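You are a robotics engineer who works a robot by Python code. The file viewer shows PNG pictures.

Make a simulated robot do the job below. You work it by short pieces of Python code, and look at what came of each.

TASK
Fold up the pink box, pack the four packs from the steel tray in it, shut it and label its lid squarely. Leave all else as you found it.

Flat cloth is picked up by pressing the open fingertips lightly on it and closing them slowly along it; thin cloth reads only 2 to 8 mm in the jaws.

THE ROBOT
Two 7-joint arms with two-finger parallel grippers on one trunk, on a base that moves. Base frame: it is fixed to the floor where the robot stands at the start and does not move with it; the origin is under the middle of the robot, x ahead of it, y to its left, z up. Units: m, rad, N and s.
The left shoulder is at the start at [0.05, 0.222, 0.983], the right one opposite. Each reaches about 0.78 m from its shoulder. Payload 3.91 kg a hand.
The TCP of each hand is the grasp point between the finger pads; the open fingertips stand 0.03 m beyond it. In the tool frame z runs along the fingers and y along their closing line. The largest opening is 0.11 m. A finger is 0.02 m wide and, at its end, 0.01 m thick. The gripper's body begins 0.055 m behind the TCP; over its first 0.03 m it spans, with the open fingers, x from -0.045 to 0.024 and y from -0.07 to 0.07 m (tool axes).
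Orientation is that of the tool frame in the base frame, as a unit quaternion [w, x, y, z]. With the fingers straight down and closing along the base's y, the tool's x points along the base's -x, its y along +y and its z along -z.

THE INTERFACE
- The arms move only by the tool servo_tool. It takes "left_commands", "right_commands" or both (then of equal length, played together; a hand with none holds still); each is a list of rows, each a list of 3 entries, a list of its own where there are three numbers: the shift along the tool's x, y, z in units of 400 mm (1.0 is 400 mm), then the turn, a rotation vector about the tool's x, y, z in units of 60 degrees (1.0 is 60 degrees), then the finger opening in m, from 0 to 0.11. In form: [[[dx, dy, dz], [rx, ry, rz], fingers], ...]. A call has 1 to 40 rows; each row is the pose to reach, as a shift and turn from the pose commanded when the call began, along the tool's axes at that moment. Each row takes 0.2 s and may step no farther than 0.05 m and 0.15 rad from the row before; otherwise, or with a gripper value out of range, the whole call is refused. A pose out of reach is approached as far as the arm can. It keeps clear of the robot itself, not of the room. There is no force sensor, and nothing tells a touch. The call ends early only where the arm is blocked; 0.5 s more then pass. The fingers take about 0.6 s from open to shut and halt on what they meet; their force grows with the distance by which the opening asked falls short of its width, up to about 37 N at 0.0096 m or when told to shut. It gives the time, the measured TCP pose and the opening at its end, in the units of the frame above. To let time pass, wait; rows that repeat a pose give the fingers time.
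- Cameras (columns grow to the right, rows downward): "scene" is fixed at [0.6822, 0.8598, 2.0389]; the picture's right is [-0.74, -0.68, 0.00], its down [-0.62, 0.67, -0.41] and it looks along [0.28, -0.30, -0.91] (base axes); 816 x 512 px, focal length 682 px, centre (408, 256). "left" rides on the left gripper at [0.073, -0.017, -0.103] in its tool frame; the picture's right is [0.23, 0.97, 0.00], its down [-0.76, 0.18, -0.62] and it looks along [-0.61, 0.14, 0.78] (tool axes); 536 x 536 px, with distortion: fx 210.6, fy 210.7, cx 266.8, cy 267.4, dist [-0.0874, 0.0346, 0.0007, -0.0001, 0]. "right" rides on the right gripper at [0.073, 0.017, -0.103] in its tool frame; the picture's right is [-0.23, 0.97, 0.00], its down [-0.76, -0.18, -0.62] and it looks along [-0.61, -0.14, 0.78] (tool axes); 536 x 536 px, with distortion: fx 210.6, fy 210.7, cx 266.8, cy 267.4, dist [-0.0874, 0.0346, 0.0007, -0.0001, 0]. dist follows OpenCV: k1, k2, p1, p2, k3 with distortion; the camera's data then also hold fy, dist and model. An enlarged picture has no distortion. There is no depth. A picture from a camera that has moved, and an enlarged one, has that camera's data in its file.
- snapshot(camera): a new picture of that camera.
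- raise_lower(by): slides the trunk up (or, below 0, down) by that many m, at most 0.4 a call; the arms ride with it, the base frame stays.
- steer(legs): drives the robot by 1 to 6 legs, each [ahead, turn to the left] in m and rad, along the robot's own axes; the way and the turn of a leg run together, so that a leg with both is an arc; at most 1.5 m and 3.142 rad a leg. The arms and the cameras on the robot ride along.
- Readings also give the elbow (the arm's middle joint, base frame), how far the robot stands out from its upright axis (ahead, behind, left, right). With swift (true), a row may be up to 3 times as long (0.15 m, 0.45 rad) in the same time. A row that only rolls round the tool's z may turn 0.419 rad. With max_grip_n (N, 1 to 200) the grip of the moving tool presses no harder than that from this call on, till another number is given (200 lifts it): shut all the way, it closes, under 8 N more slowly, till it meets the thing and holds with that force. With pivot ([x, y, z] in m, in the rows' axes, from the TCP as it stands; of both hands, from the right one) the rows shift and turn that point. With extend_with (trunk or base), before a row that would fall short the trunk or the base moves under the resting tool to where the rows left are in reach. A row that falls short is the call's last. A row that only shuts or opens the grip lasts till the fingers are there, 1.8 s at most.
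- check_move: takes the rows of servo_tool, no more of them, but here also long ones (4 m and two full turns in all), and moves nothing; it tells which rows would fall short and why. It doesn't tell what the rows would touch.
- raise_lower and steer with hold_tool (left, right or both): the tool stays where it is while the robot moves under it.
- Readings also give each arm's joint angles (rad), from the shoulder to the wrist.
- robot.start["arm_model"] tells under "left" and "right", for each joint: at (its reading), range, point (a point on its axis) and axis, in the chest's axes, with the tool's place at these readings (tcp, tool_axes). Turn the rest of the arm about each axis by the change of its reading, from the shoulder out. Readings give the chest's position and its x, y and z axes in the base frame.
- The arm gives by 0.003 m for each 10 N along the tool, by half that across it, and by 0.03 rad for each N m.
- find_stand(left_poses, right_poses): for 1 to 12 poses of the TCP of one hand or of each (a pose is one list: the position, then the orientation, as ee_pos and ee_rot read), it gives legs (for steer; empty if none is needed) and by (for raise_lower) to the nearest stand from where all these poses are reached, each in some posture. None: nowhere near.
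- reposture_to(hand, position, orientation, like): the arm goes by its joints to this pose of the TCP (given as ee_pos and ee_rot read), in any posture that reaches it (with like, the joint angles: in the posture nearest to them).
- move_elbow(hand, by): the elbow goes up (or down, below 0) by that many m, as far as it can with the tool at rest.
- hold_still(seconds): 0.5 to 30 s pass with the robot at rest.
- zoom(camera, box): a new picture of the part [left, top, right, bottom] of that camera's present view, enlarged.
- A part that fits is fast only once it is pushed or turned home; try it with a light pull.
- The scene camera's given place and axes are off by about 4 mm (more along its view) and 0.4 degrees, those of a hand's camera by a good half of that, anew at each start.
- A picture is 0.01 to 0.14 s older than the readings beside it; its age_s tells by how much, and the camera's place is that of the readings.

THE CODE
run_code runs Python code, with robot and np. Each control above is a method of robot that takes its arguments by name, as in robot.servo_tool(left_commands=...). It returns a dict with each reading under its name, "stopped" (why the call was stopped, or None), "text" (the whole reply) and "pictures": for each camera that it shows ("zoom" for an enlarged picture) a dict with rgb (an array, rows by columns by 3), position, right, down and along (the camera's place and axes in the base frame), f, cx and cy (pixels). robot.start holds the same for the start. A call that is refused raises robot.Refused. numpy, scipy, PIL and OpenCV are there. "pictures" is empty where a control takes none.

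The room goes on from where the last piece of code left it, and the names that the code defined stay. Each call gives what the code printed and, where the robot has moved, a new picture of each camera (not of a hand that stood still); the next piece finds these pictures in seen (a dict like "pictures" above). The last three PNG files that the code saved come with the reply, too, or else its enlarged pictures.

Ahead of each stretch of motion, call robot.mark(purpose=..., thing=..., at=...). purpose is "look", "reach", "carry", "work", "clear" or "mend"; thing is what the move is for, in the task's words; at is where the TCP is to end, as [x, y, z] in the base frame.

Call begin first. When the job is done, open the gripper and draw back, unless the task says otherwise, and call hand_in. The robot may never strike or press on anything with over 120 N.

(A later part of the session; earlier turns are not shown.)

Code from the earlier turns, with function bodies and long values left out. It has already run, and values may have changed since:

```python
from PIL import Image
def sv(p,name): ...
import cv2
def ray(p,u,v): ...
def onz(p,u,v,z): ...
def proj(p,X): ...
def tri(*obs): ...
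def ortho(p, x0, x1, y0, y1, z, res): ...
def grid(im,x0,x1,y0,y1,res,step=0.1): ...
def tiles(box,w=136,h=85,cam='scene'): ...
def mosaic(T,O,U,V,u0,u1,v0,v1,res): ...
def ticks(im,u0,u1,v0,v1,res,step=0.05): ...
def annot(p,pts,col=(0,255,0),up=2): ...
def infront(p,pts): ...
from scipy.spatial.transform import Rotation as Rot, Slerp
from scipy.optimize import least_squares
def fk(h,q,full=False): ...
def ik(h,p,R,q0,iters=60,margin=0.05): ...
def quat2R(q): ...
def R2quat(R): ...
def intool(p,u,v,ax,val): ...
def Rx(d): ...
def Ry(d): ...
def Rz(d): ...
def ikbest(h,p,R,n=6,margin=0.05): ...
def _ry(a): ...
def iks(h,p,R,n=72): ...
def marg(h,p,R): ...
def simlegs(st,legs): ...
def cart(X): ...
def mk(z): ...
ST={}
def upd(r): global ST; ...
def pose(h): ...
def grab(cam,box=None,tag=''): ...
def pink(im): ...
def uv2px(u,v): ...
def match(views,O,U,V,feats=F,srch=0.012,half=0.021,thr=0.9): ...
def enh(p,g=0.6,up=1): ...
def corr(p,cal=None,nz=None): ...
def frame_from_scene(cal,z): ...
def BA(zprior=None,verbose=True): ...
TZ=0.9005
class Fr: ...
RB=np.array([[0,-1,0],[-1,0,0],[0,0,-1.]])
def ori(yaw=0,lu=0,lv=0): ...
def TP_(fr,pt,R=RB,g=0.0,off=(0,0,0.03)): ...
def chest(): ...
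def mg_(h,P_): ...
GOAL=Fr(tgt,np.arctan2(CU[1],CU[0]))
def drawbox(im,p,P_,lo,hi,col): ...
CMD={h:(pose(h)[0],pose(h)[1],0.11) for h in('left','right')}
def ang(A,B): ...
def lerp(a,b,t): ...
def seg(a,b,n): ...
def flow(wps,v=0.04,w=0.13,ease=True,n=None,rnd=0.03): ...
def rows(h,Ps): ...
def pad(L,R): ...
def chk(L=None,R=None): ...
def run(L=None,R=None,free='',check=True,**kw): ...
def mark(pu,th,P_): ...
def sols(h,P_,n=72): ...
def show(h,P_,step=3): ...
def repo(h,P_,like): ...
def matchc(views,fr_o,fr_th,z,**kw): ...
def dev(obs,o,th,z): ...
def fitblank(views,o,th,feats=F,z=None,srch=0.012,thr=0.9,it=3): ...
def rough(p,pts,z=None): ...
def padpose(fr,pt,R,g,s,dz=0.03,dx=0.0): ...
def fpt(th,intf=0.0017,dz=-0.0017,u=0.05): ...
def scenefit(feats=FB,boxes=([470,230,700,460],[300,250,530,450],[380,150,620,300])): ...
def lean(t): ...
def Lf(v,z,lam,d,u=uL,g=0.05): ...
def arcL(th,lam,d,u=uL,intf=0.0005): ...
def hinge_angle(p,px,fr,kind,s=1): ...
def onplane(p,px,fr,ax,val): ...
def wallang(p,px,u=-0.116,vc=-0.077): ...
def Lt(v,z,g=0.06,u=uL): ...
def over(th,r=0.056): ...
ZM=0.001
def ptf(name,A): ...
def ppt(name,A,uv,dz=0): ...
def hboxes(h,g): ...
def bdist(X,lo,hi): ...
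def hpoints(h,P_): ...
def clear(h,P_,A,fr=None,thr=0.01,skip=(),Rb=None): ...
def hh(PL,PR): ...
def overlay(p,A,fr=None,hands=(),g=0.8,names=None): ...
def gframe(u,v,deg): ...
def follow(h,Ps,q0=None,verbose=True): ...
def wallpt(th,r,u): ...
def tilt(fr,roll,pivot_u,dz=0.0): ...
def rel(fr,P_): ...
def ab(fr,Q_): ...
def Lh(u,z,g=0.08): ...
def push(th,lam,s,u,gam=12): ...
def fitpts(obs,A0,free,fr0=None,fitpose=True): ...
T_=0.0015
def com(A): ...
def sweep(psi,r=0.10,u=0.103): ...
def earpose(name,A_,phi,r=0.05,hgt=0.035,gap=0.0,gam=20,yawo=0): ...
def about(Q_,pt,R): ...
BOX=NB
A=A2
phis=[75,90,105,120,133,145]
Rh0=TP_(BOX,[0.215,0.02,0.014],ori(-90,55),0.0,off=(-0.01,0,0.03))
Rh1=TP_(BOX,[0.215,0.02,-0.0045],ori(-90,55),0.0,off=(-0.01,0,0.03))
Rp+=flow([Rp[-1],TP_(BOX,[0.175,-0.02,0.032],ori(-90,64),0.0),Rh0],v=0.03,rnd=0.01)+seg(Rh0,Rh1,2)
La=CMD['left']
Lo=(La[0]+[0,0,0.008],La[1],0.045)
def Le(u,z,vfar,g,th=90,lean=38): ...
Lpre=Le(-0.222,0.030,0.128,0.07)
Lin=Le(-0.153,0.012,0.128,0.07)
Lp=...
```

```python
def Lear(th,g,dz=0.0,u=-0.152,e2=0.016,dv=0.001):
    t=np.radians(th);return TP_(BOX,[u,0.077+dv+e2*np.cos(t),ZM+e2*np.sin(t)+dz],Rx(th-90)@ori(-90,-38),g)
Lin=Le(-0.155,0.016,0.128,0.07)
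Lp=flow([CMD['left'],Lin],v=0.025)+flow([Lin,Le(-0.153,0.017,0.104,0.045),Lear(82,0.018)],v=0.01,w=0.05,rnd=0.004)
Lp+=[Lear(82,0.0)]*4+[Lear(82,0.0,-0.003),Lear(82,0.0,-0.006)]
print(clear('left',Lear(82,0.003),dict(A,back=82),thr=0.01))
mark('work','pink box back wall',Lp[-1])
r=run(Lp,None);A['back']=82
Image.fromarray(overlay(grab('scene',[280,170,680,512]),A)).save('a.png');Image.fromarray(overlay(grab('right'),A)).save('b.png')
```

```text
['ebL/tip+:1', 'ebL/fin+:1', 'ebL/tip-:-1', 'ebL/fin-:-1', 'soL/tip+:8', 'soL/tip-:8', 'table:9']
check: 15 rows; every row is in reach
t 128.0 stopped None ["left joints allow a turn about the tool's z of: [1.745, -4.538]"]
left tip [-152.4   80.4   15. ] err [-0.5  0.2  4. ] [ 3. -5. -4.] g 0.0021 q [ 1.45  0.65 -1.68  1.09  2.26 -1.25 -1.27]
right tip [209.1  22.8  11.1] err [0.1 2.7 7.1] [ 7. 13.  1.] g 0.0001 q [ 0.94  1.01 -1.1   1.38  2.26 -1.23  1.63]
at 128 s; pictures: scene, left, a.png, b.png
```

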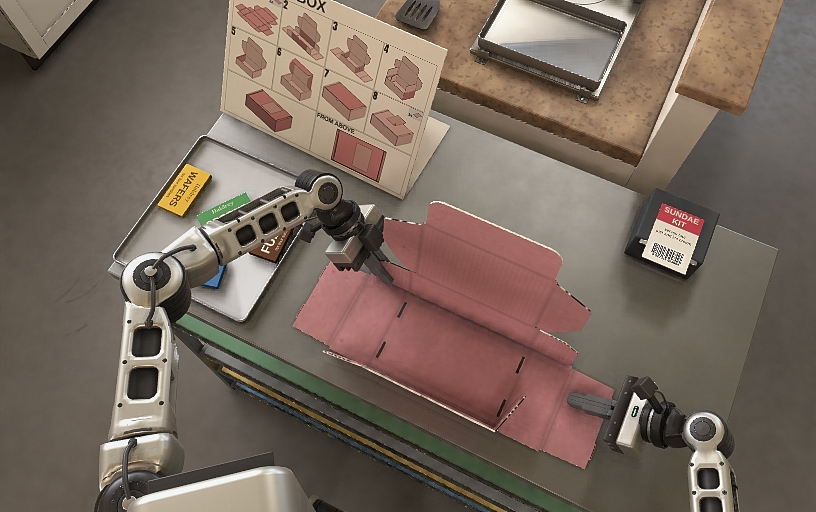

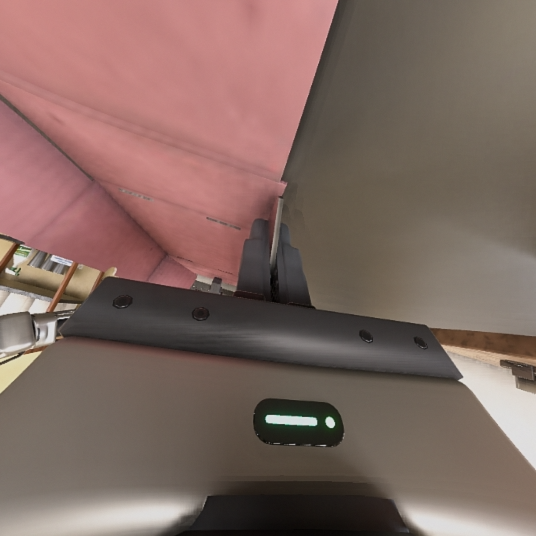

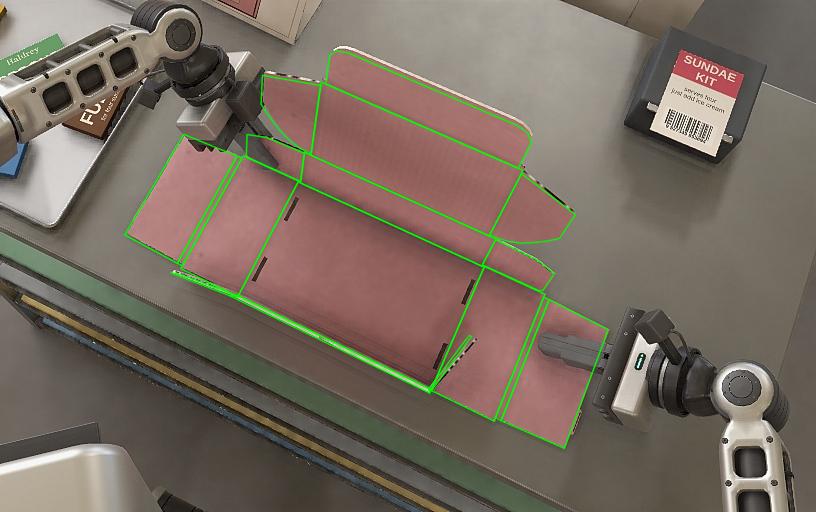

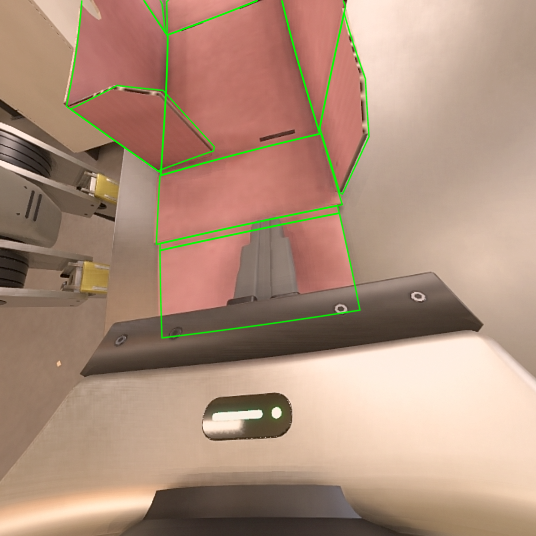

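```python
def fork(name,A_,phi,r,g,hgt=0.028,gam=22):
    s=1 if name[-1]=='R' else -1;f=1 if name[1]=='b' else -1
    Ax=dict(A_);Ax[name]=phi;Rp_,_=ptf(name,Ax);c=ppt(name,Ax,(s*(0.116+r),f*(0.077+hgt)))
    Rup=Rx(90*f)   # panel axes when the wall is upright and the ear flat
    return TP_(BOX,c,Rp_@Rup.T@ori(-90*s,s*(90-gam)),g)
Ra=CMD['right']
Rp=flow([Ra,(Ra[0]+[0,0,0.022],Ra[1],0.01),fork('ebR',A,0,0.092,0.026,0.04),fork('ebR',A,0,0.06,0.024,0.034),fork('ebR',A,0,0.022,0.018)],v=0.025,rnd=0.01)
Rp+=[fork('ebR',A,0,0.022,0.009)]+[fork('ebR',A,p,0.022,0.009) for p in (7,15,23,31,39,45)]
print([clear('right',p,A,thr=0.004,skip=('siR','spR')) for p in Rp[:-6]],clear('right',Rp[-1],dict(A,ebR=45),thr=0.01))
follow('right',Rp)
mark('work','pink box back right ear',Rp[-1])
r=run(None,Rp)
Image.fromarray(overlay(grab('scene',[280,170,680,512]),dict(A,ebR=40))).save('a.png')
```

```text
[[], [], [], [], [], [], [], [], ['ebR/tip+:3', 'ebR/fin+:3', 'ebR/tip-:3', 'ebR/fin-:3']] ['ebR/tip+:3', 'ebR/fin+:3', 'ebR/tip-:3', 'ebR/fin-:3']
right 0.62 0.59 0.53 0.47 0.46 0.49 0.52 0.54 0.54 0.54 0.58 0.66 0.74 0.32 0.02! | last [ 0.44  0.88 -0.61  1.92  1.21 -0.65  2.99]
check: 15 rows; every row is in reach
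t 134.4 stopped None ["right joints allow a turn about the tool's z of: [0.524, -6.109]"]
left tip [-149.9   82.    15.8] err [1.8 1.9 4.7] [  0. -11.  -5.] g 0.0021 q [ 1.47  0.65 -1.71  1.09  2.3  -1.24 -1.28]
right tip [130.5  66.1  30.9] err [-1.1  0.5  0. ] [-2.  1. -3.] g 0.0079 q [ 0.22  0.13  0.1   1.92  0.9  -1.36  2.53]
at 134 s; pictures: scene, right, a.png
```

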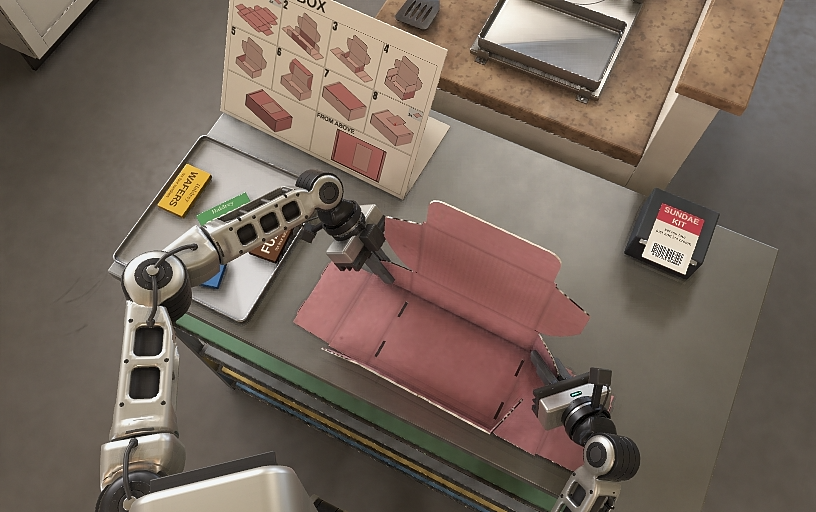

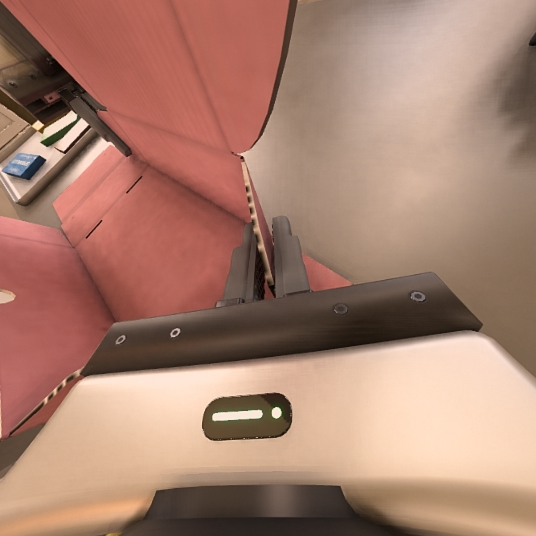

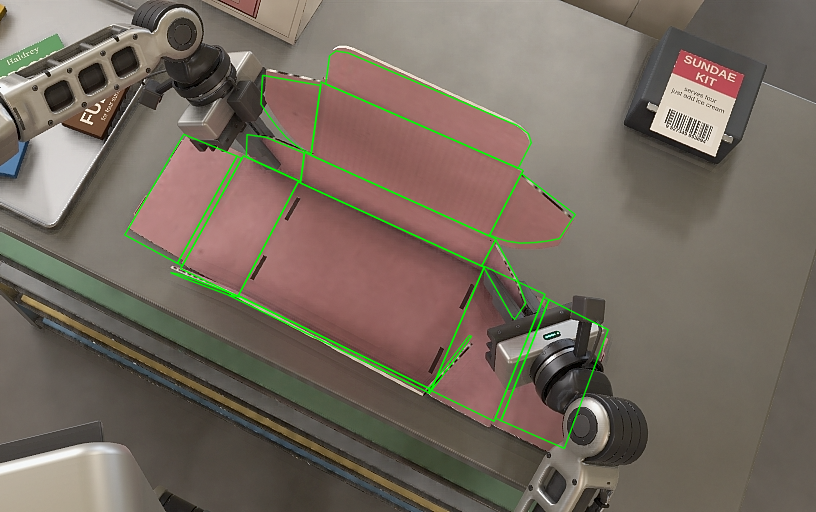

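```python
BOX=Fr(BOX.w([0.0,-0.002,0]),BOX.th-np.radians(0.9))
f1=fork('ebR',A,30,0.05,0.014);f2=fork('ebR',A,14,0.088,0.014)
b0=TP_(BOX,[0.203,0.10,0.034],ori(-90,68),0.0);e0=earpose('ebR',A,0,r=0.056,hgt=0.03,gap=0.004,gam=22)
Rp=flow([CMD['right'],f1,f2,b0,e0],v=0.022,w=0.12,rnd=0.008)
Rp=[(p[0],p[1],0.014 if i<5 else 0.0) for i,p in enumerate(Rp)]
print([(BOX.l(p[0]+p[1][:,2]*0.03).round(3).tolist(),p[2]) for p in Rp])
phis=[12,26,41,56,70]
Rp+=[earpose('ebR',A,p,r=0.056,hgt=0.03,gam=22) for p in phis]
mark('work','pink box back right ear',Rp[-1])
r=run(None,Rp);print(ST['right_elbow'])
Image.fromarray(overlay(grab('scene',[280,170,680,512]),dict(A,ebR=70))).save('a.png')
```

```text
[([0.137, 0.067, 0.031], 0.014), ([0.15, 0.06, 0.032], 0.014), ([0.165, 0.057, 0.032], 0.014), ([0.182, 0.058, 0.032], 0.014), ([0.199, 0.06, 0.032], 0.014), ([0.202, 0.074, 0.033], 0.0), ([0.202, 0.09, 0.033], 0.0), ([0.192, 0.099, 0.032], 0.0), ([0.172, 0.098, 0.027], 0.0), ([0.162, 0.097, 0.025], 0.0)]
check: 15 rows; every row is in reach
t 137.8 stopped None ["right joints allow a turn about the tool's z of: [1.047, -4.887]"]
left tip [-151.3   81.8   15.9] err [1.7 1.9 4.8] [  2. -11.  -2.] g 0.0021 q [ 1.48  0.65 -1.71  1.09  2.3  -1.24 -1.28]
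right tip [138.3  34.9  33.1] err [-1.1  0.8 -0.4] [-1.  5. -0.] g 0.0001 q [ 0.5   0.33  0.03  1.4   1.52 -1.75  1.87]
[0.4667, 0.7286, 0.9381]
at 138 s; pictures: scene, right, a.png
```

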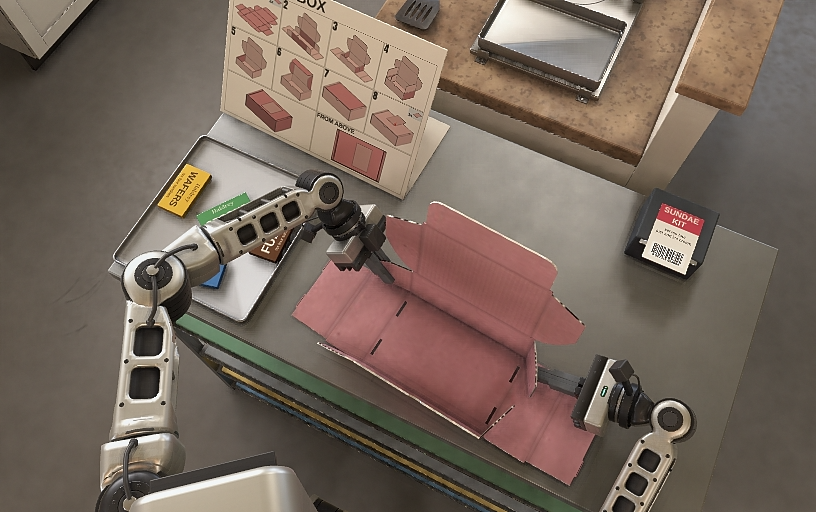

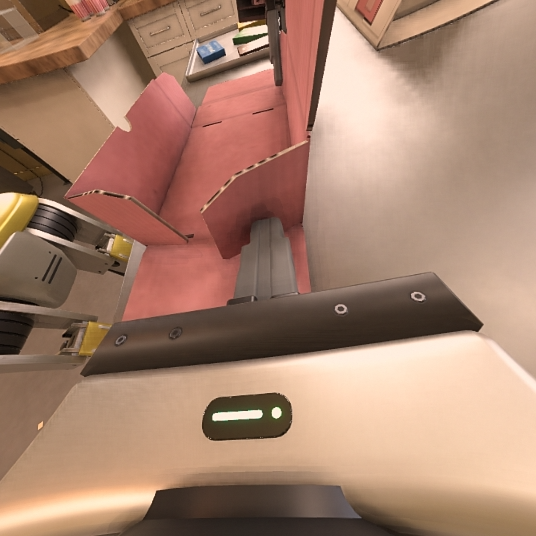

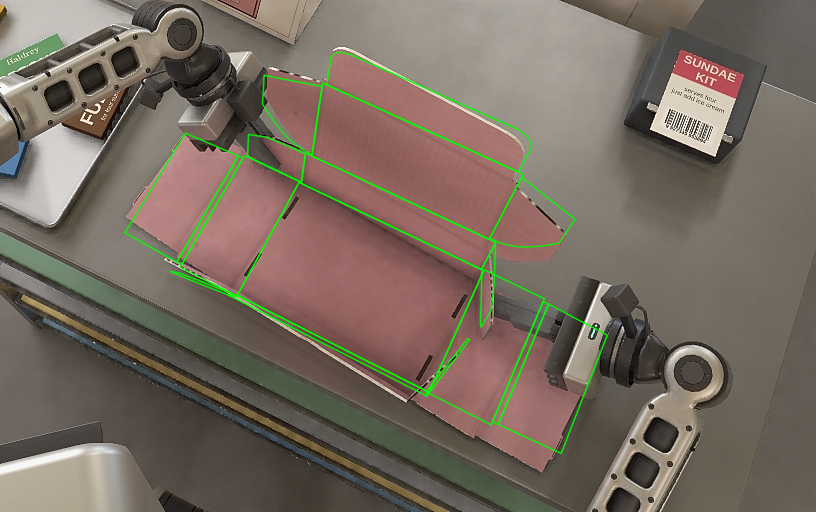

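```python
def slotfit(fr=None,A_=None,box=[340,280,560,460],show=False,feats=None):
    fr=fr or BOX;p=grab('scene',box);c=corr(p)
    im=mosaic([c],fr.o+[0,0,0.0025],fr.R[:,0],fr.R[:,1],-0.17,0.17,-0.11,0.11,0.0004).astype(np.float32)
    dark=(im[...,0]-im[...,1])/(im[...,0]+im[...,1]+8)<0.09
    n,lab,st,cen=cv2.connectedComponentsWithStats(dark.astype(np.uint8))
    A0=[];B0=[]
    for i in range(1,n):
        u=-0.17+cen[i][0]*0.0004;v=0.11-cen[i][1]*0.0004
        if 550<st[i,4]<1400 and 68<st[i,3]<92 and st[i,2]<35 and abs(abs(u)-0.1125)<0.03 and abs(abs(v)-0.0405)<0.035:
            A0.append((np.sign(u)*0.1122,np.sign(v)*0.0404));B0.append(fr.w([u,v,0])[:2])
    A0=np.array(A0);B0=np.array(B0);a=A0-A0.mean(0);b=B0-B0.mean(0);th=np.arctan2((a[:,0]*b[:,1]-a[:,1]*b[:,0]).sum(),(a*b).sum())
    R=np.array([[np.cos(th),-np.sin(th)],[np.sin(th),np.cos(th)]]);f=Fr(B0.mean(0)-R@A0.mean(0),th)
    print('slots',len(A0),'res',(np.abs(a@R.T-b).max()*1000).round(1),'GOAL',(GOAL.l(f.o)*1000).round(1),round(np.degrees((f.th-GOAL.th+np.pi)%(2*np.pi)-np.pi),2))
    return f
BOX=slotfit()
phis=[72,86,100,114,126,137,146]
Rp=[earpose('ebR',A,p,r=0.055,hgt=0.03,gam=22) for p in phis]
print([clear('right',p,dict(A,ebR=f),thr=0.004,skip=('ebR',)) for p,f in zip(Rp,phis)])
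r=run(None,Rp);print(ST['right_elbow'])
Image.fromarray(overlay(grab('scene',[400,280,620,490]),dict(A,ebR=146))).save('a.png')
```

```text
code83:11: RuntimeWarning: Mean of empty slice.
  A0=np.array(A0);B0=np.array(B0);a=A0-A0.mean(0);b=B0-B0.mean(0);th=np.arctan2((a[:,0]*b[:,1]-a[:,1]*b[:,0]).sum(),(a*b).sum())
numpy/_core/_methods.py:144: RuntimeWarning: invalid value encountered in scalar divide
  ret = ret.dtype.type(ret / rcount)
Traceback (most recent call last):
  File "code83", line 15, in <module>
    BOX=slotfit()
  File "code83", line 11, in slotfit
    A0=np.array(A0);B0=np.array(B0);a=A0-A0.mean(0);b=B0-B0.mean(0);th=np.arctan2((a[:,0]*b[:,1]-a[:,1]*b[:,0]).sum(),(a*b).sum())
                                                                                   ~^^^^^
IndexError: too many indices for array: array is 1-dimensional, but 2 were indexed
at 138 s; pictures: 270_zoom.png
```

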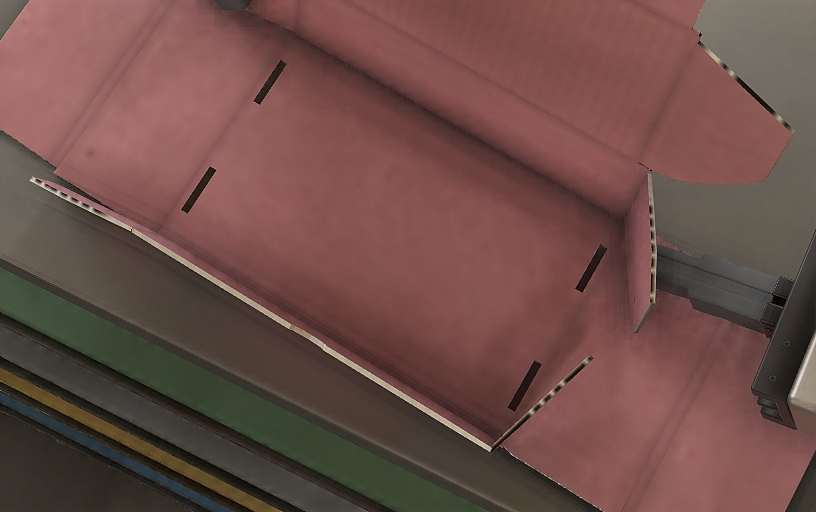

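```python
Z1=grab('scene',[340,280,560,460])
obs=[('base',(-.1125,.0405),T_,Z1,(270,82.5)),('base',(-.1125,-.0405),T_,Z1,(198.5,190)),('base',(.1125,.0405),T_,Z1,(591,268.5)),('base',(.1125,-.0405),T_,Z1,(525,386)),
('front',(.116,-.1505),0,Z1,(492,448)),('front',(-.116,-.1505),0,Z1,(132,230)),('efR',(.1885,-.1322),0,Z1,(592,356)),('back',(.116,.15),0,Z1,(650,171)),('ebR',(.1885,.1322),0,Z1,(653,304)),('efL',(-.1885,-.1322),0,Z1,(31,178))]
BOX,A=fitpts(obs,dict(A,ebR=60),['front','efR','back','ebR','efL'])
A['back']=82
phis=[72,86,100,114,126,137,146]
Rp=[earpose('ebR',A,p,r=0.055,hgt=0.03,gam=22) for p in phis]
print([clear('right',p,dict(A,ebR=f),thr=0.004,skip=('ebR',)) for p,f in zip(Rp,phis)])
r=run(None,Rp);print(ST['right_elbow'])
Image.fromarray(overlay(grab('scene',[280,170,680,512]),dict(A,ebR=146))).save('a.png')
```

```text
res [1.6 0.9 0.7 0.5 2.6 1.4 0.3 1.  0.2 0. ] 
pose in GOAL [-5. -8.  0.] -5.4 {'front': 75.6, 'efR': 74.0, 'back': 82.0, 'ebR': 60.4, 'efL': -5.0}
[[], [], [], [], [], [], ['dfR/body:2']]
check: 7 rows; every row is in reach
t 139.7 stopped None ["right joints allow a turn about the tool's z of: [1.047, -4.887]"]
left tip [-153.4   75.8   16.1] err [1.  1.8 5. ] [  3. -11.  -2.] g 0.0021 q [ 1.48  0.65 -1.71  1.09  2.3  -1.24 -1.28]
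right tip [68.8 37.1 32.6] err [-0.8 -0.3 -0.4] [-2.  4.  6.] g 0.0001 q [ 0.41  0.22 -0.05  1.59  1.41 -1.59  2.02]
[0.4964, 0.7551, 0.9159]
at 140 s; pictures: scene, right, a.png
```

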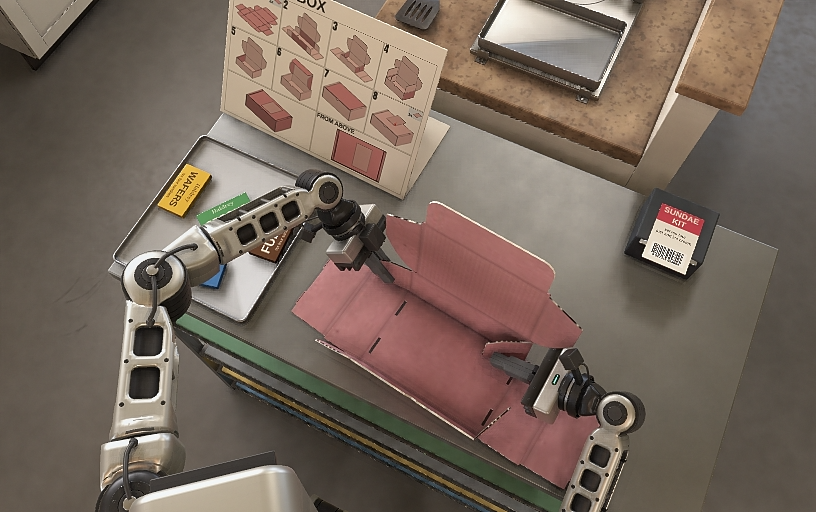

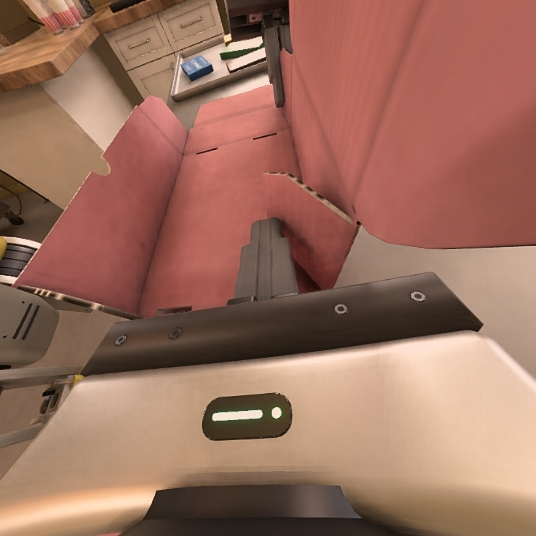

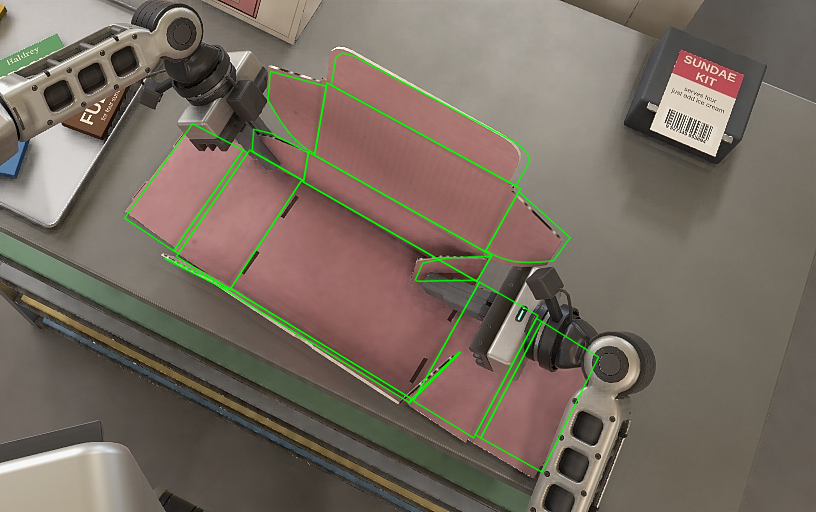

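```python
BOX=Fr(BOX.w([0.0,-0.003,0]),BOX.th-np.radians(1.0));A['ebR']=78
Rp=[earpose('ebR',A,p,r=0.055,hgt=0.03,gam=22) for p in (130,112,94,76)]
def RSide(lam,lv=-12): return Ry(lam)@Rx(-lv)@RB
Rpre=TP_(BOX,[0.305,0.05,0.028],RSide(55),0.0)
Rp+=flow([Rp[-1],TP_(BOX,[0.19,0.035,0.045],ori(-80,65),0.0),TP_(BOX,[0.285,0.05,0.05],RSide(55),0.0),Rpre],v=0.03,w=0.14,rnd=0.012)
La=CMD['left'];Lfree=(La[0]+[0,0,0.005],La[1],0.0);Lrel=rel(BOX,Lfree)
BT=tilt(BOX,5.5,-0.274)
Lp=[La]*(len(Rp)-3)+[Lfree]+seg(Lfree,ab(BT,Lrel),5)
print([clear('right',p,A,thr=0.006) for p in Rp[4:]]);o_=follow('right',Rp);print([np.round(x[3],2).tolist() for x in o_[::4]])
mark('reach','pink box right side wall',Rpre)
r=run(Lp,Rp,free='r');print(ST['right_elbow'])
Image.fromarray(overlay(grab('scene',[280,170,680,512]),A,fr=BT)).save('a.png');Image.fromarray(overlay(grab('right'),A,fr=BT)).save('b.png')
```

```text
[[], [], [], [], [], [], [], [], [], [], [], [], [], []]
right 0.40 0.38 0.37 0.35 0.36 0.32 0.32 0.35 0.38 0.37 0.37 0.37 0.38 0.39 0.40 0.42 0.44 0.44 | last [ 0.22  0.77  0.17  1.58  1.67 -1.56  0.27]
[[0.17, -0.29, -0.26], [0.16, -0.34, -0.25], [0.15, -0.4, -0.22], [0.14, -0.41, -0.21], [0.12, -0.43, -0.2]]
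check: 21 rows; every row is in reach
t 144.5 stopped None ["left joints allow a turn about the tool's z of: [1.745, -4.538]", "right joints allow a turn about the tool's z of: [2.793, -3.142]"]
left tip [-158.4   74.6   25.5] err [-0.3  0.3 -1.5] [-0.  4. -1.] g 0.0021 q [ 1.44  0.67 -1.66  1.07  2.35 -1.27 -1.33]
right tip [302.7  51.9  26. ] err [-2.3  1.9 -2. ] [-1.  2.  0.] g 0.0001 q [ 0.26  0.66  0.25  1.57  1.55 -1.68  0.28]
[0.3602, 0.7742, 0.9529]
at 145 s; pictures: scene, right, left, a.png, b.png
```

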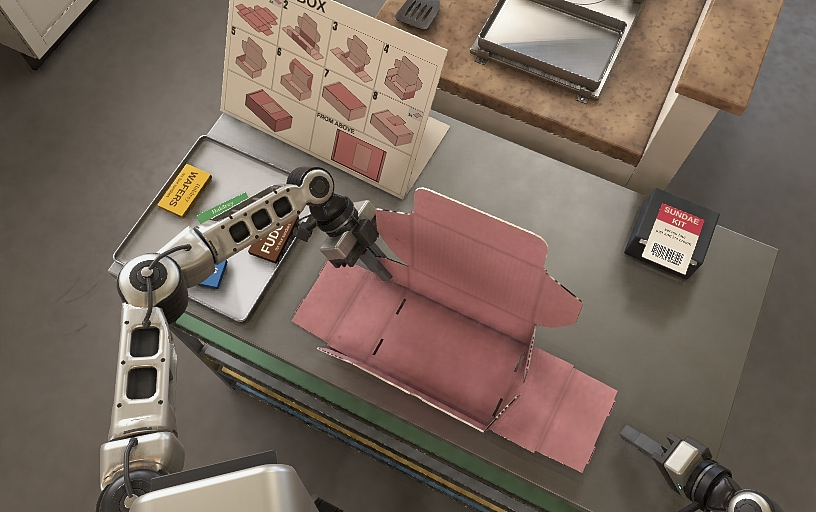

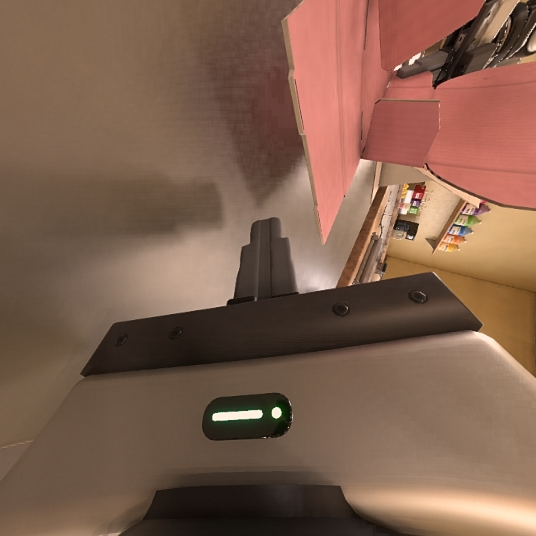

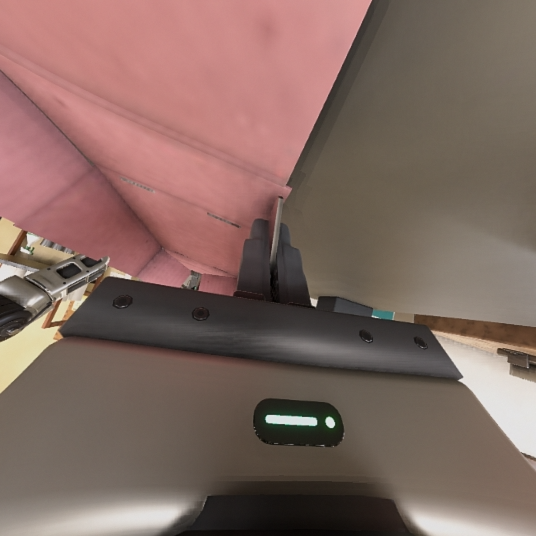

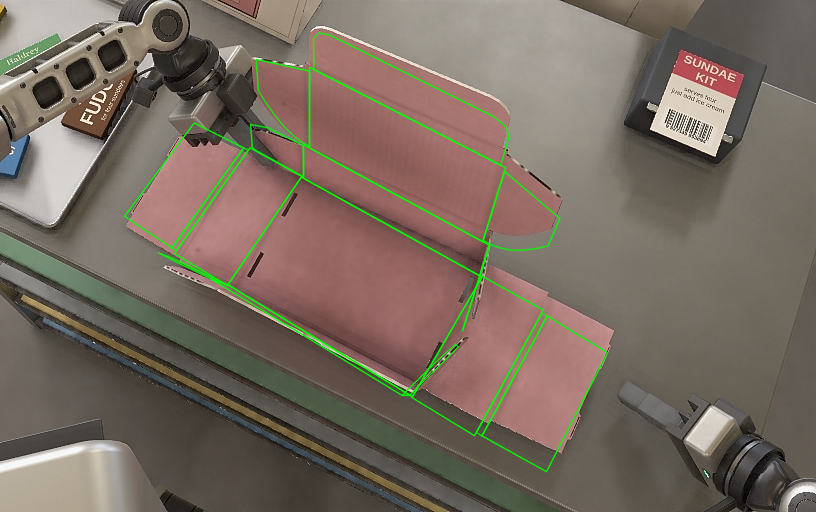

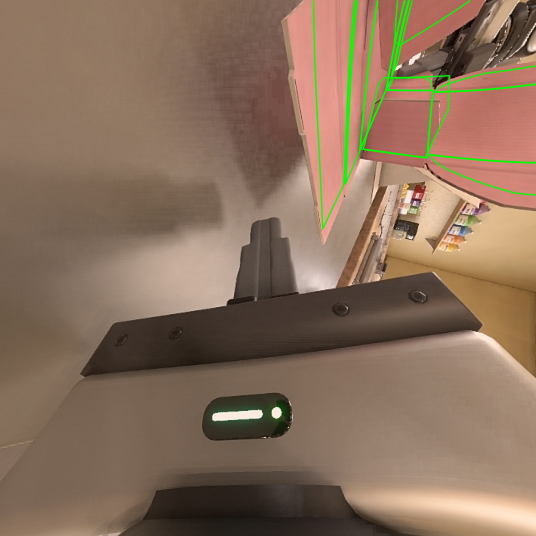

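```python
Z1=grab('scene',[350,280,630,480]);sv(Z1,'a.png');Z2=grab('right',[240,0,480,260]);sv(Z2,'b.png')
```

```text
at 145 s; pictures: a.png, b.png
```

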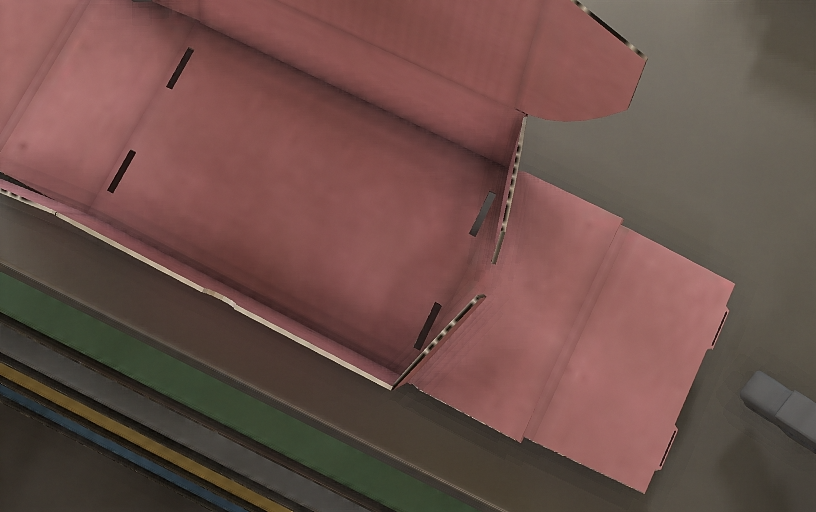

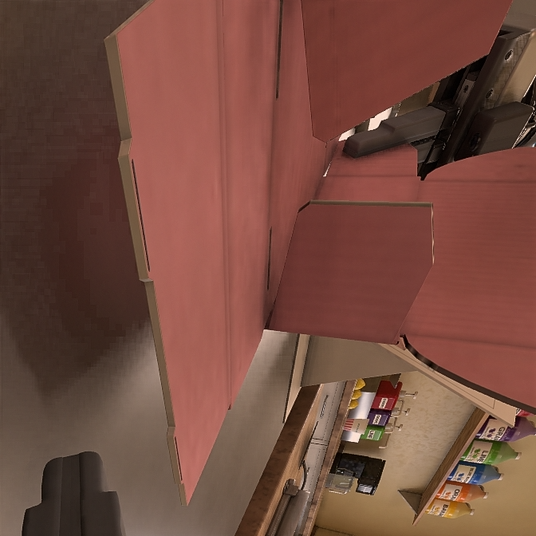

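```python
def fit6(obs,A0,free,fr0):
    cs={id(o[3]):corr(o[3]) for o in obs}
    def un(x):
        f=Fr(fr0.o,fr0.th);f.o=fr0.o+x[:3];f.R=fr0.R@Rot.from_rotvec(x[3:6]).as_matrix();f.th=np.arctan2(f.R[1,0],f.R[0,0]);Ax=dict(A0);Ax.update(zip(free,x[6:]));return f,Ax
    def res(x):
        f,Ax=un(x);r=[]
        for name,uv,dz,p,px in obs:
            X=f.w(ppt(name,Ax,uv,dz));o,d=ray(cs[id(p)],*px);r+=list(((X-o)-d*((X-o)@d))*1000)
        return np.array(r+[(x[6+i]-A0.get(k,0))*0.01 for i,k in enumerate(free)]+list(x[:3]*50)+list(x[3:6]*10))
    s=least_squares(res,[0]*6+[A0.get(k,0) for k in free],x_scale=[.001]*3+[.01]*3+[1]*len(free),loss='soft_l1')
    f,Ax=un(s.x);print('res',np.linalg.norm(s.fun[:3*len(obs)].reshape(-1,3),axis=1).round(1))
    print('GOAL',(GOAL.l(f.o)*1000).round(1),'yaw',round(np.degrees((f.th-GOAL.th+np.pi)%(2*np.pi)-np.pi),1),'roll',np.degrees(np.arcsin(f.R[2,0])).round(1),'pitch',np.degrees(np.arcsin(f.R[2,1])).round(1),{k:round(float(Ax[k]),1) for k in free})
    return f,Ax
obs=[('base',(-.1125,.0405),T_,Z1,(180,68)),('base',(-.1125,-.0405),T_,Z1,(121.5,171.5)),('base',(.1125,.0405),T_,Z1,(482.5,214)),('base',(.1125,-.0405),T_,Z1,(427.5,326)),
('siR',(.271,.0712),T_,Z1,(735,285)),('siR',(.271,-.0712),T_,Z1,(644,492)),('siR',(.271,-.0712),T_,Z2,(115,34)),('siR',(.271,.0712),T_,Z2,(188,505)),('soR',(.193,.078),T_,Z2,(231,408)),
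('front',(.116,-.1505),0,Z1,(392,388)),('efR',(.1885,-.1322),0,Z1,(485,295)),('back',(.116,.15),0,Z1,(525,115)),('ebR',(.1885,.1322),0,Z1,(495,262)),('ebR',(.1885,.1322),0,Z2,(432,205)),('efR',(.1885,-.084),0,Z2,(326,141))]
BT,A=fit6(obs,A,['front','efR','back','ebR','soR'],BT)
print(BT.w(ppt('siR',A,(.271,.045)))[2]-TZ)
```

```text
res [ 0.9  0.9  0.2  0.3  0.6  2.1  0.1  1.9  2.5  1.   2.6  3.2 15.3  0.8
  1.1]
GOAL [-3.  -3.9 22.6] yaw -2.8 roll 6.3 pitch 3.1 {'front': 76.4, 'efR': 70.4, 'back': 82.2, 'ebR': 71.2, 'soR': -2.6}
0.049192754007567285
at 145 s; pictures: none, as the robot has not moved
```

```python
BOX=gframe(-0.001,-0.0045,-2.8)
def side_a(al,lam,s=1,v=0.05,d=0.017,Ls=0.153,lv=-12):
    """closed fingers, inner finger's back against the straight side flap at angle al"""
    a,l=np.radians(al),np.radians(lam);e=np.array([np.cos(a),np.sin(a)]);n=np.array([np.sin(a),-np.cos(a)]);hinge=np.array([0.119,ZM])
    if lam<90-al: c=hinge+Ls*e+0.0015*n-d*np.array([np.sin(l),np.cos(l)])
    else: c=hinge+(Ls-d)*e+0.0015*n
    return TP_(BOX,[s*c[0],v,c[1]],Ry(s*lam)@Rx(-lv)@RB,0.0,off=(0,s*0.0105,0.03))
S0=side_a(14,55)
Rp=flow([CMD['right'],TP_(BOX,[0.285,0.05,0.024],RSide(55),0.0),S0],v=0.018,rnd=0.008)
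n0=len(Rp)
Rp+=[side_a(a,55) for a in (16,19,23,28)]+[side_a(34,52),side_a(40,48)]
Ldn=(La[0]+[0,0,-0.002],La[1],0.0)
Lp=[CMD['left']]*n0+seg(CMD['left'],Ldn,4)
print([clear('right',p,A,fr=BT,thr=0.004) for p in Rp[:n0]])
mark('work','pink box right side wall',Rp[-1])
r=run(Lp,Rp);print(ST['right_elbow'])
Image.fromarray(overlay(grab('scene',[280,170,680,512]),dict(A,soR=40))).save('a.png');Image.fromarray(overlay(grab('right'),dict(A,soR=40))).save('b.png')
```

```text
[[], [], [], [], ['siR/fin+:2']]
check: 11 rows; every row is in reach
t 147.2 stopped None ["left joints allow a turn about the tool's z of: [1.745, -4.538]", "right joints allow a turn about the tool's z of: [2.443, -3.491]"]
left tip [-155.7   78.9   15.1] err [-1.3  1.6  5.7] [  3. -26.  -2.] g 0.0021 q [ 1.45  0.65 -1.68  1.08  2.29 -1.25 -1.29]
right tip [231.4  49.8  78.9] err [-0.1 -0.1 -0.2] [-4.  1. -0.] g 0.0001 q [ 0.51  0.63  0.02  1.68  1.44 -1.71  0.51]
[0.3907, 0.7242, 0.9731]
at 147 s; pictures: scene, right, left, a.png, b.png
```

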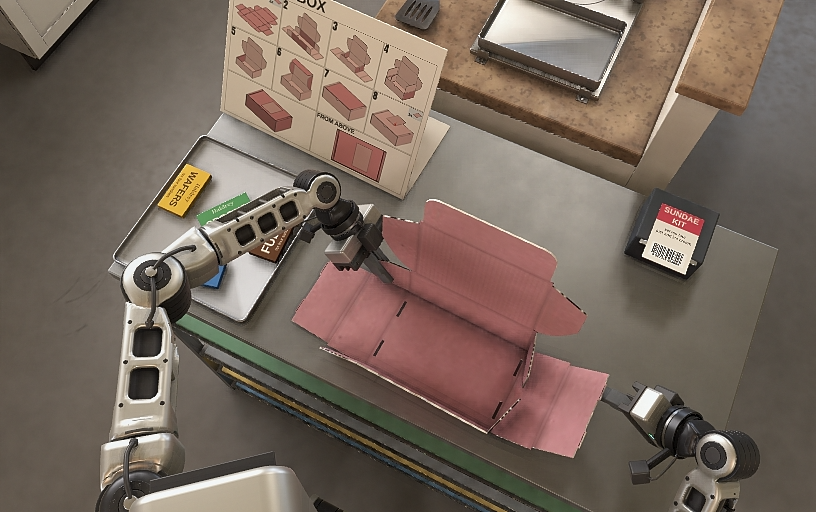

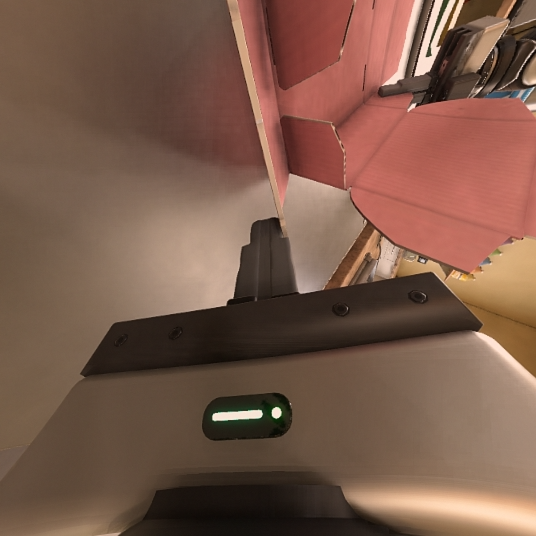

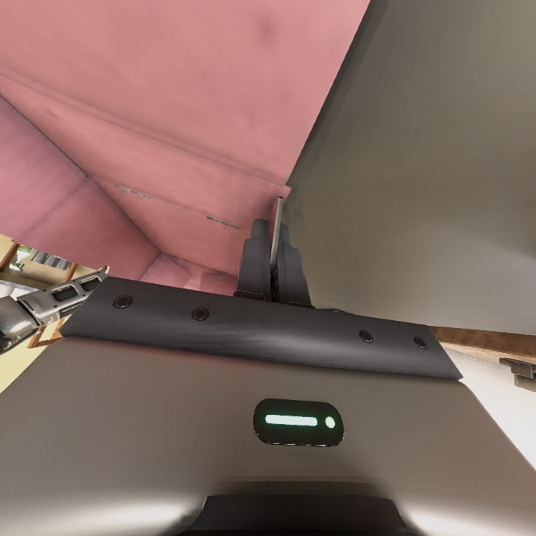

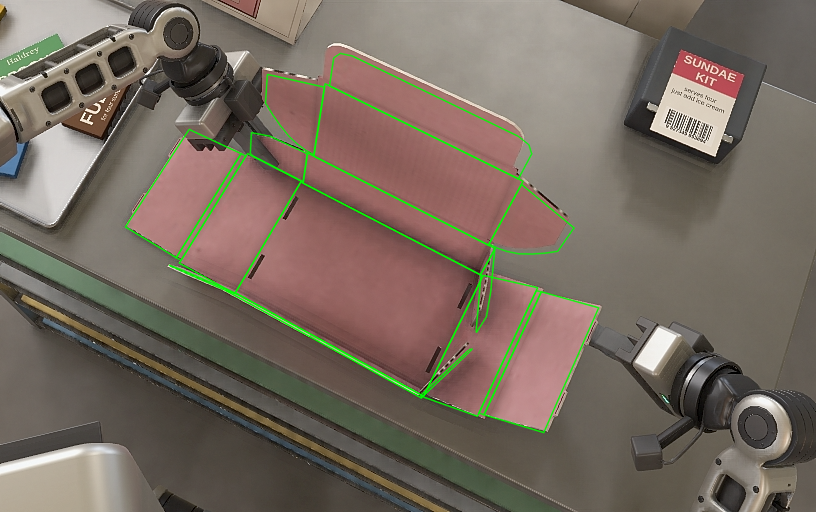

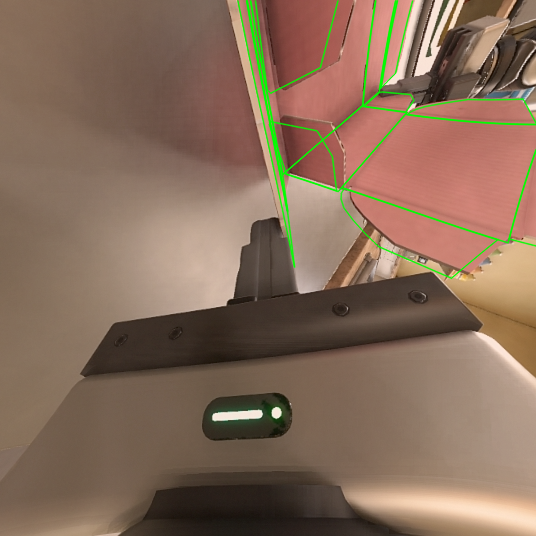

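```python
Z1=grab('scene',[470,310,650,480]);sv(Z1,'a.png');Z2=grab('right',[215,90,375,280]);Image.fromarray(enh(Z2,0.7)).save('b.png')
```

```text
at 147 s; pictures: a.png, b.png
```

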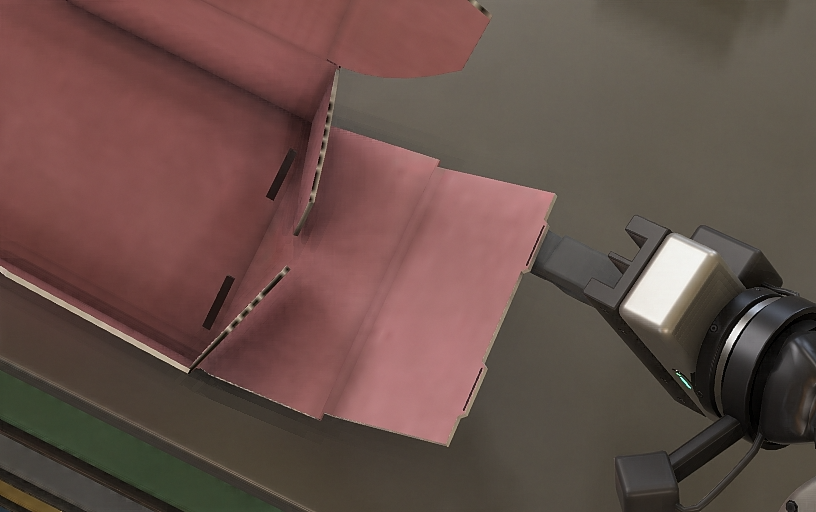

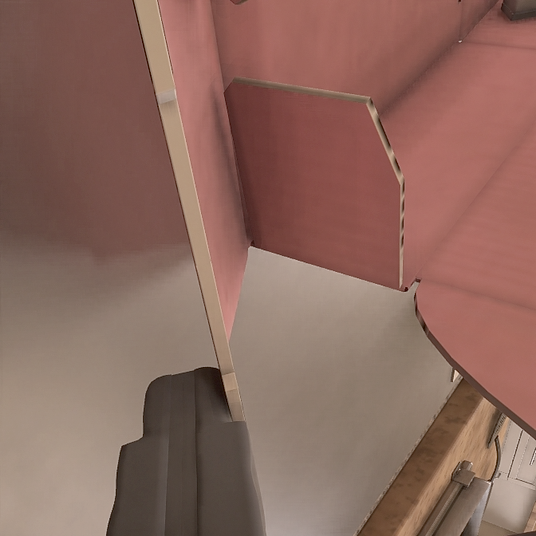

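```python
Rp=[side_a(a,l,d=0.018) for a,l in ((46,49),(53,46),(60,42),(67,36),(74,29),(80,22),(85,16),(89,10))]
Lq=rel(BOX,CMD['left']);L85=ab(BOX,about(Lq,[0,0.077,ZM],Rx(3)))
Lp=[CMD['left']]*4+seg(CMD['left'],L85,4)
print([clear('right',p,dict(A,soR=a,back=84),thr=0.006,skip=('siR',)) for p,a in zip(Rp,(46,53,60,67,74,80,85,89))])
mark('work','pink box right side wall',Rp[-1])
r=run(Lp,Rp);print(ST['right_elbow']);A.update(soR=90,ebR=90,efR=90,back=85)
Image.fromarray(overlay(grab('scene',[400,270,640,490]),A)).save('a.png');Image.fromarray(overlay(grab('right'),A)).save('b.png')
```

```text
[[], [], [], [], [], [], [], []]
check: 8 rows; every row is in reach
t 149.3 stopped None ["left joints allow a turn about the tool's z of: [1.745, -4.538]", "right joints allow a turn about the tool's z of: [1.92, -4.014]"]
left tip [-154.9   77.7   14.3] err [-0.5  0.8  5.1] [  6. -24.  -1.] g 0.0021 q [ 1.46  0.69 -1.68  1.16  2.27 -1.19 -1.29]
right tip [132.1  49.9 133.6] err [-1.2 -0.1 -0.5] [-1. -4. -6.] g 0.0001 q [ 1.23  0.58 -0.85  1.77  1.25 -1.87  1.05]
[0.4441, 0.6223, 1.0964]
at 149 s; pictures: scene, right, left, a.png, b.png
```

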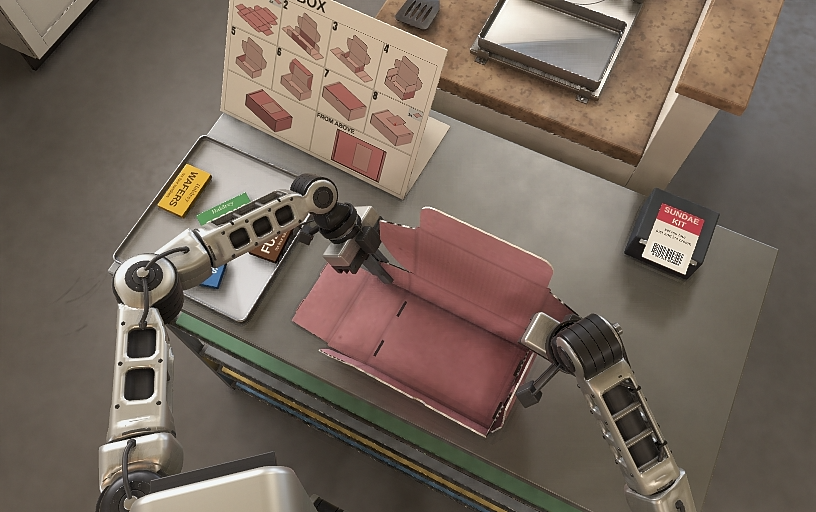

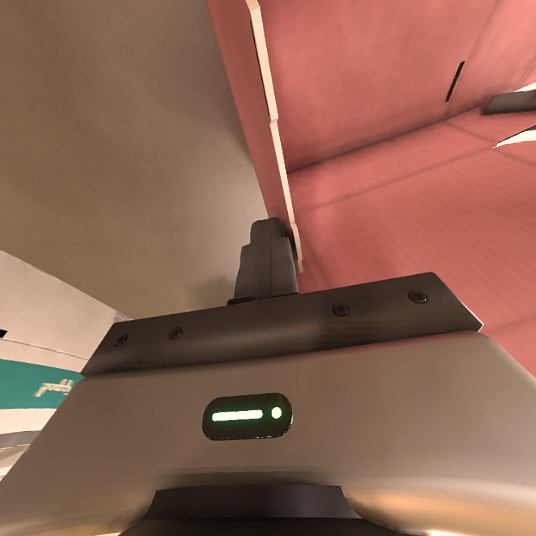

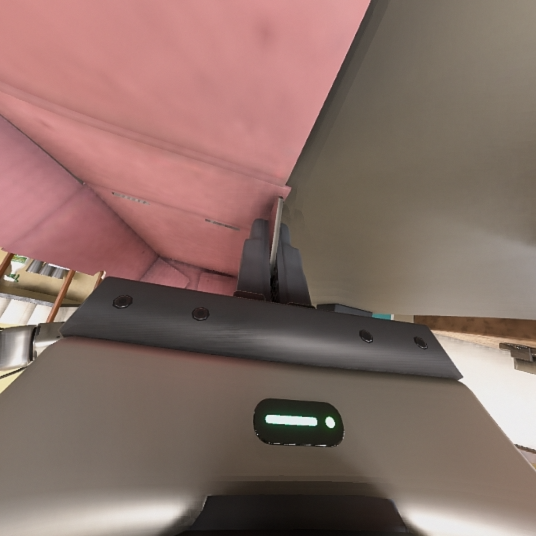

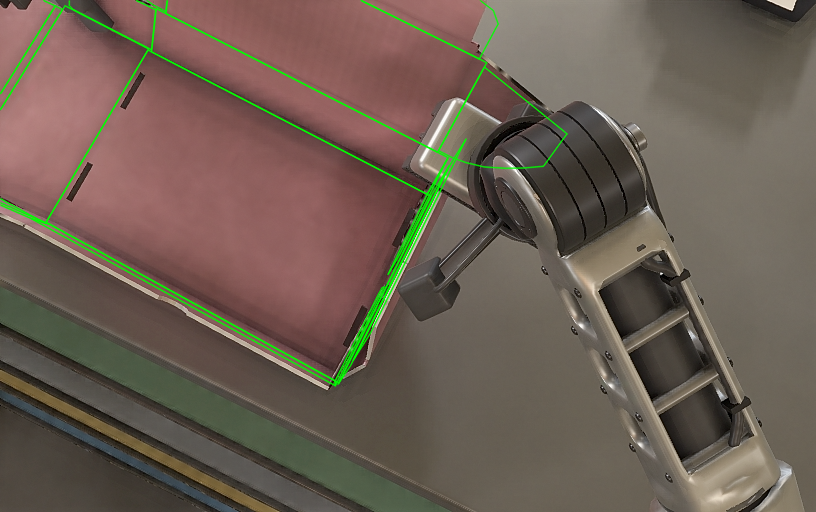

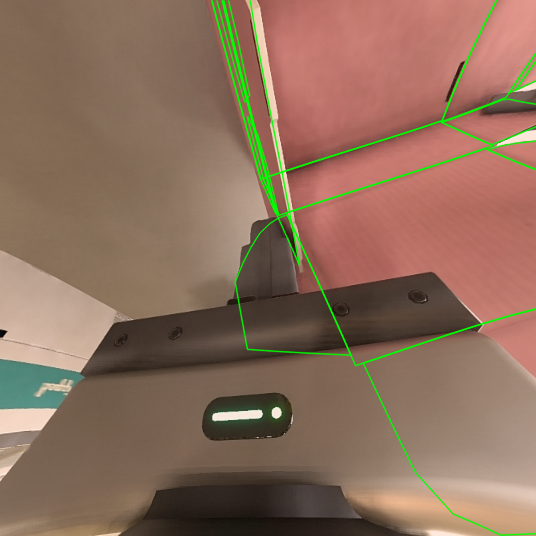

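```python
Z1=grab('scene',[460,335,570,445]);Image.fromarray(enh(Z1,0.7)).save('a.png');Z2=grab('left',[110,220,260,310]);Image.fromarray(enh(Z2,0.7)).save('b.png');Z3=grab('scene',[300,190,600,450]);sv(Z3,'c.png')
```

```text
at 149 s; pictures: a.png, b.png, c.png
```

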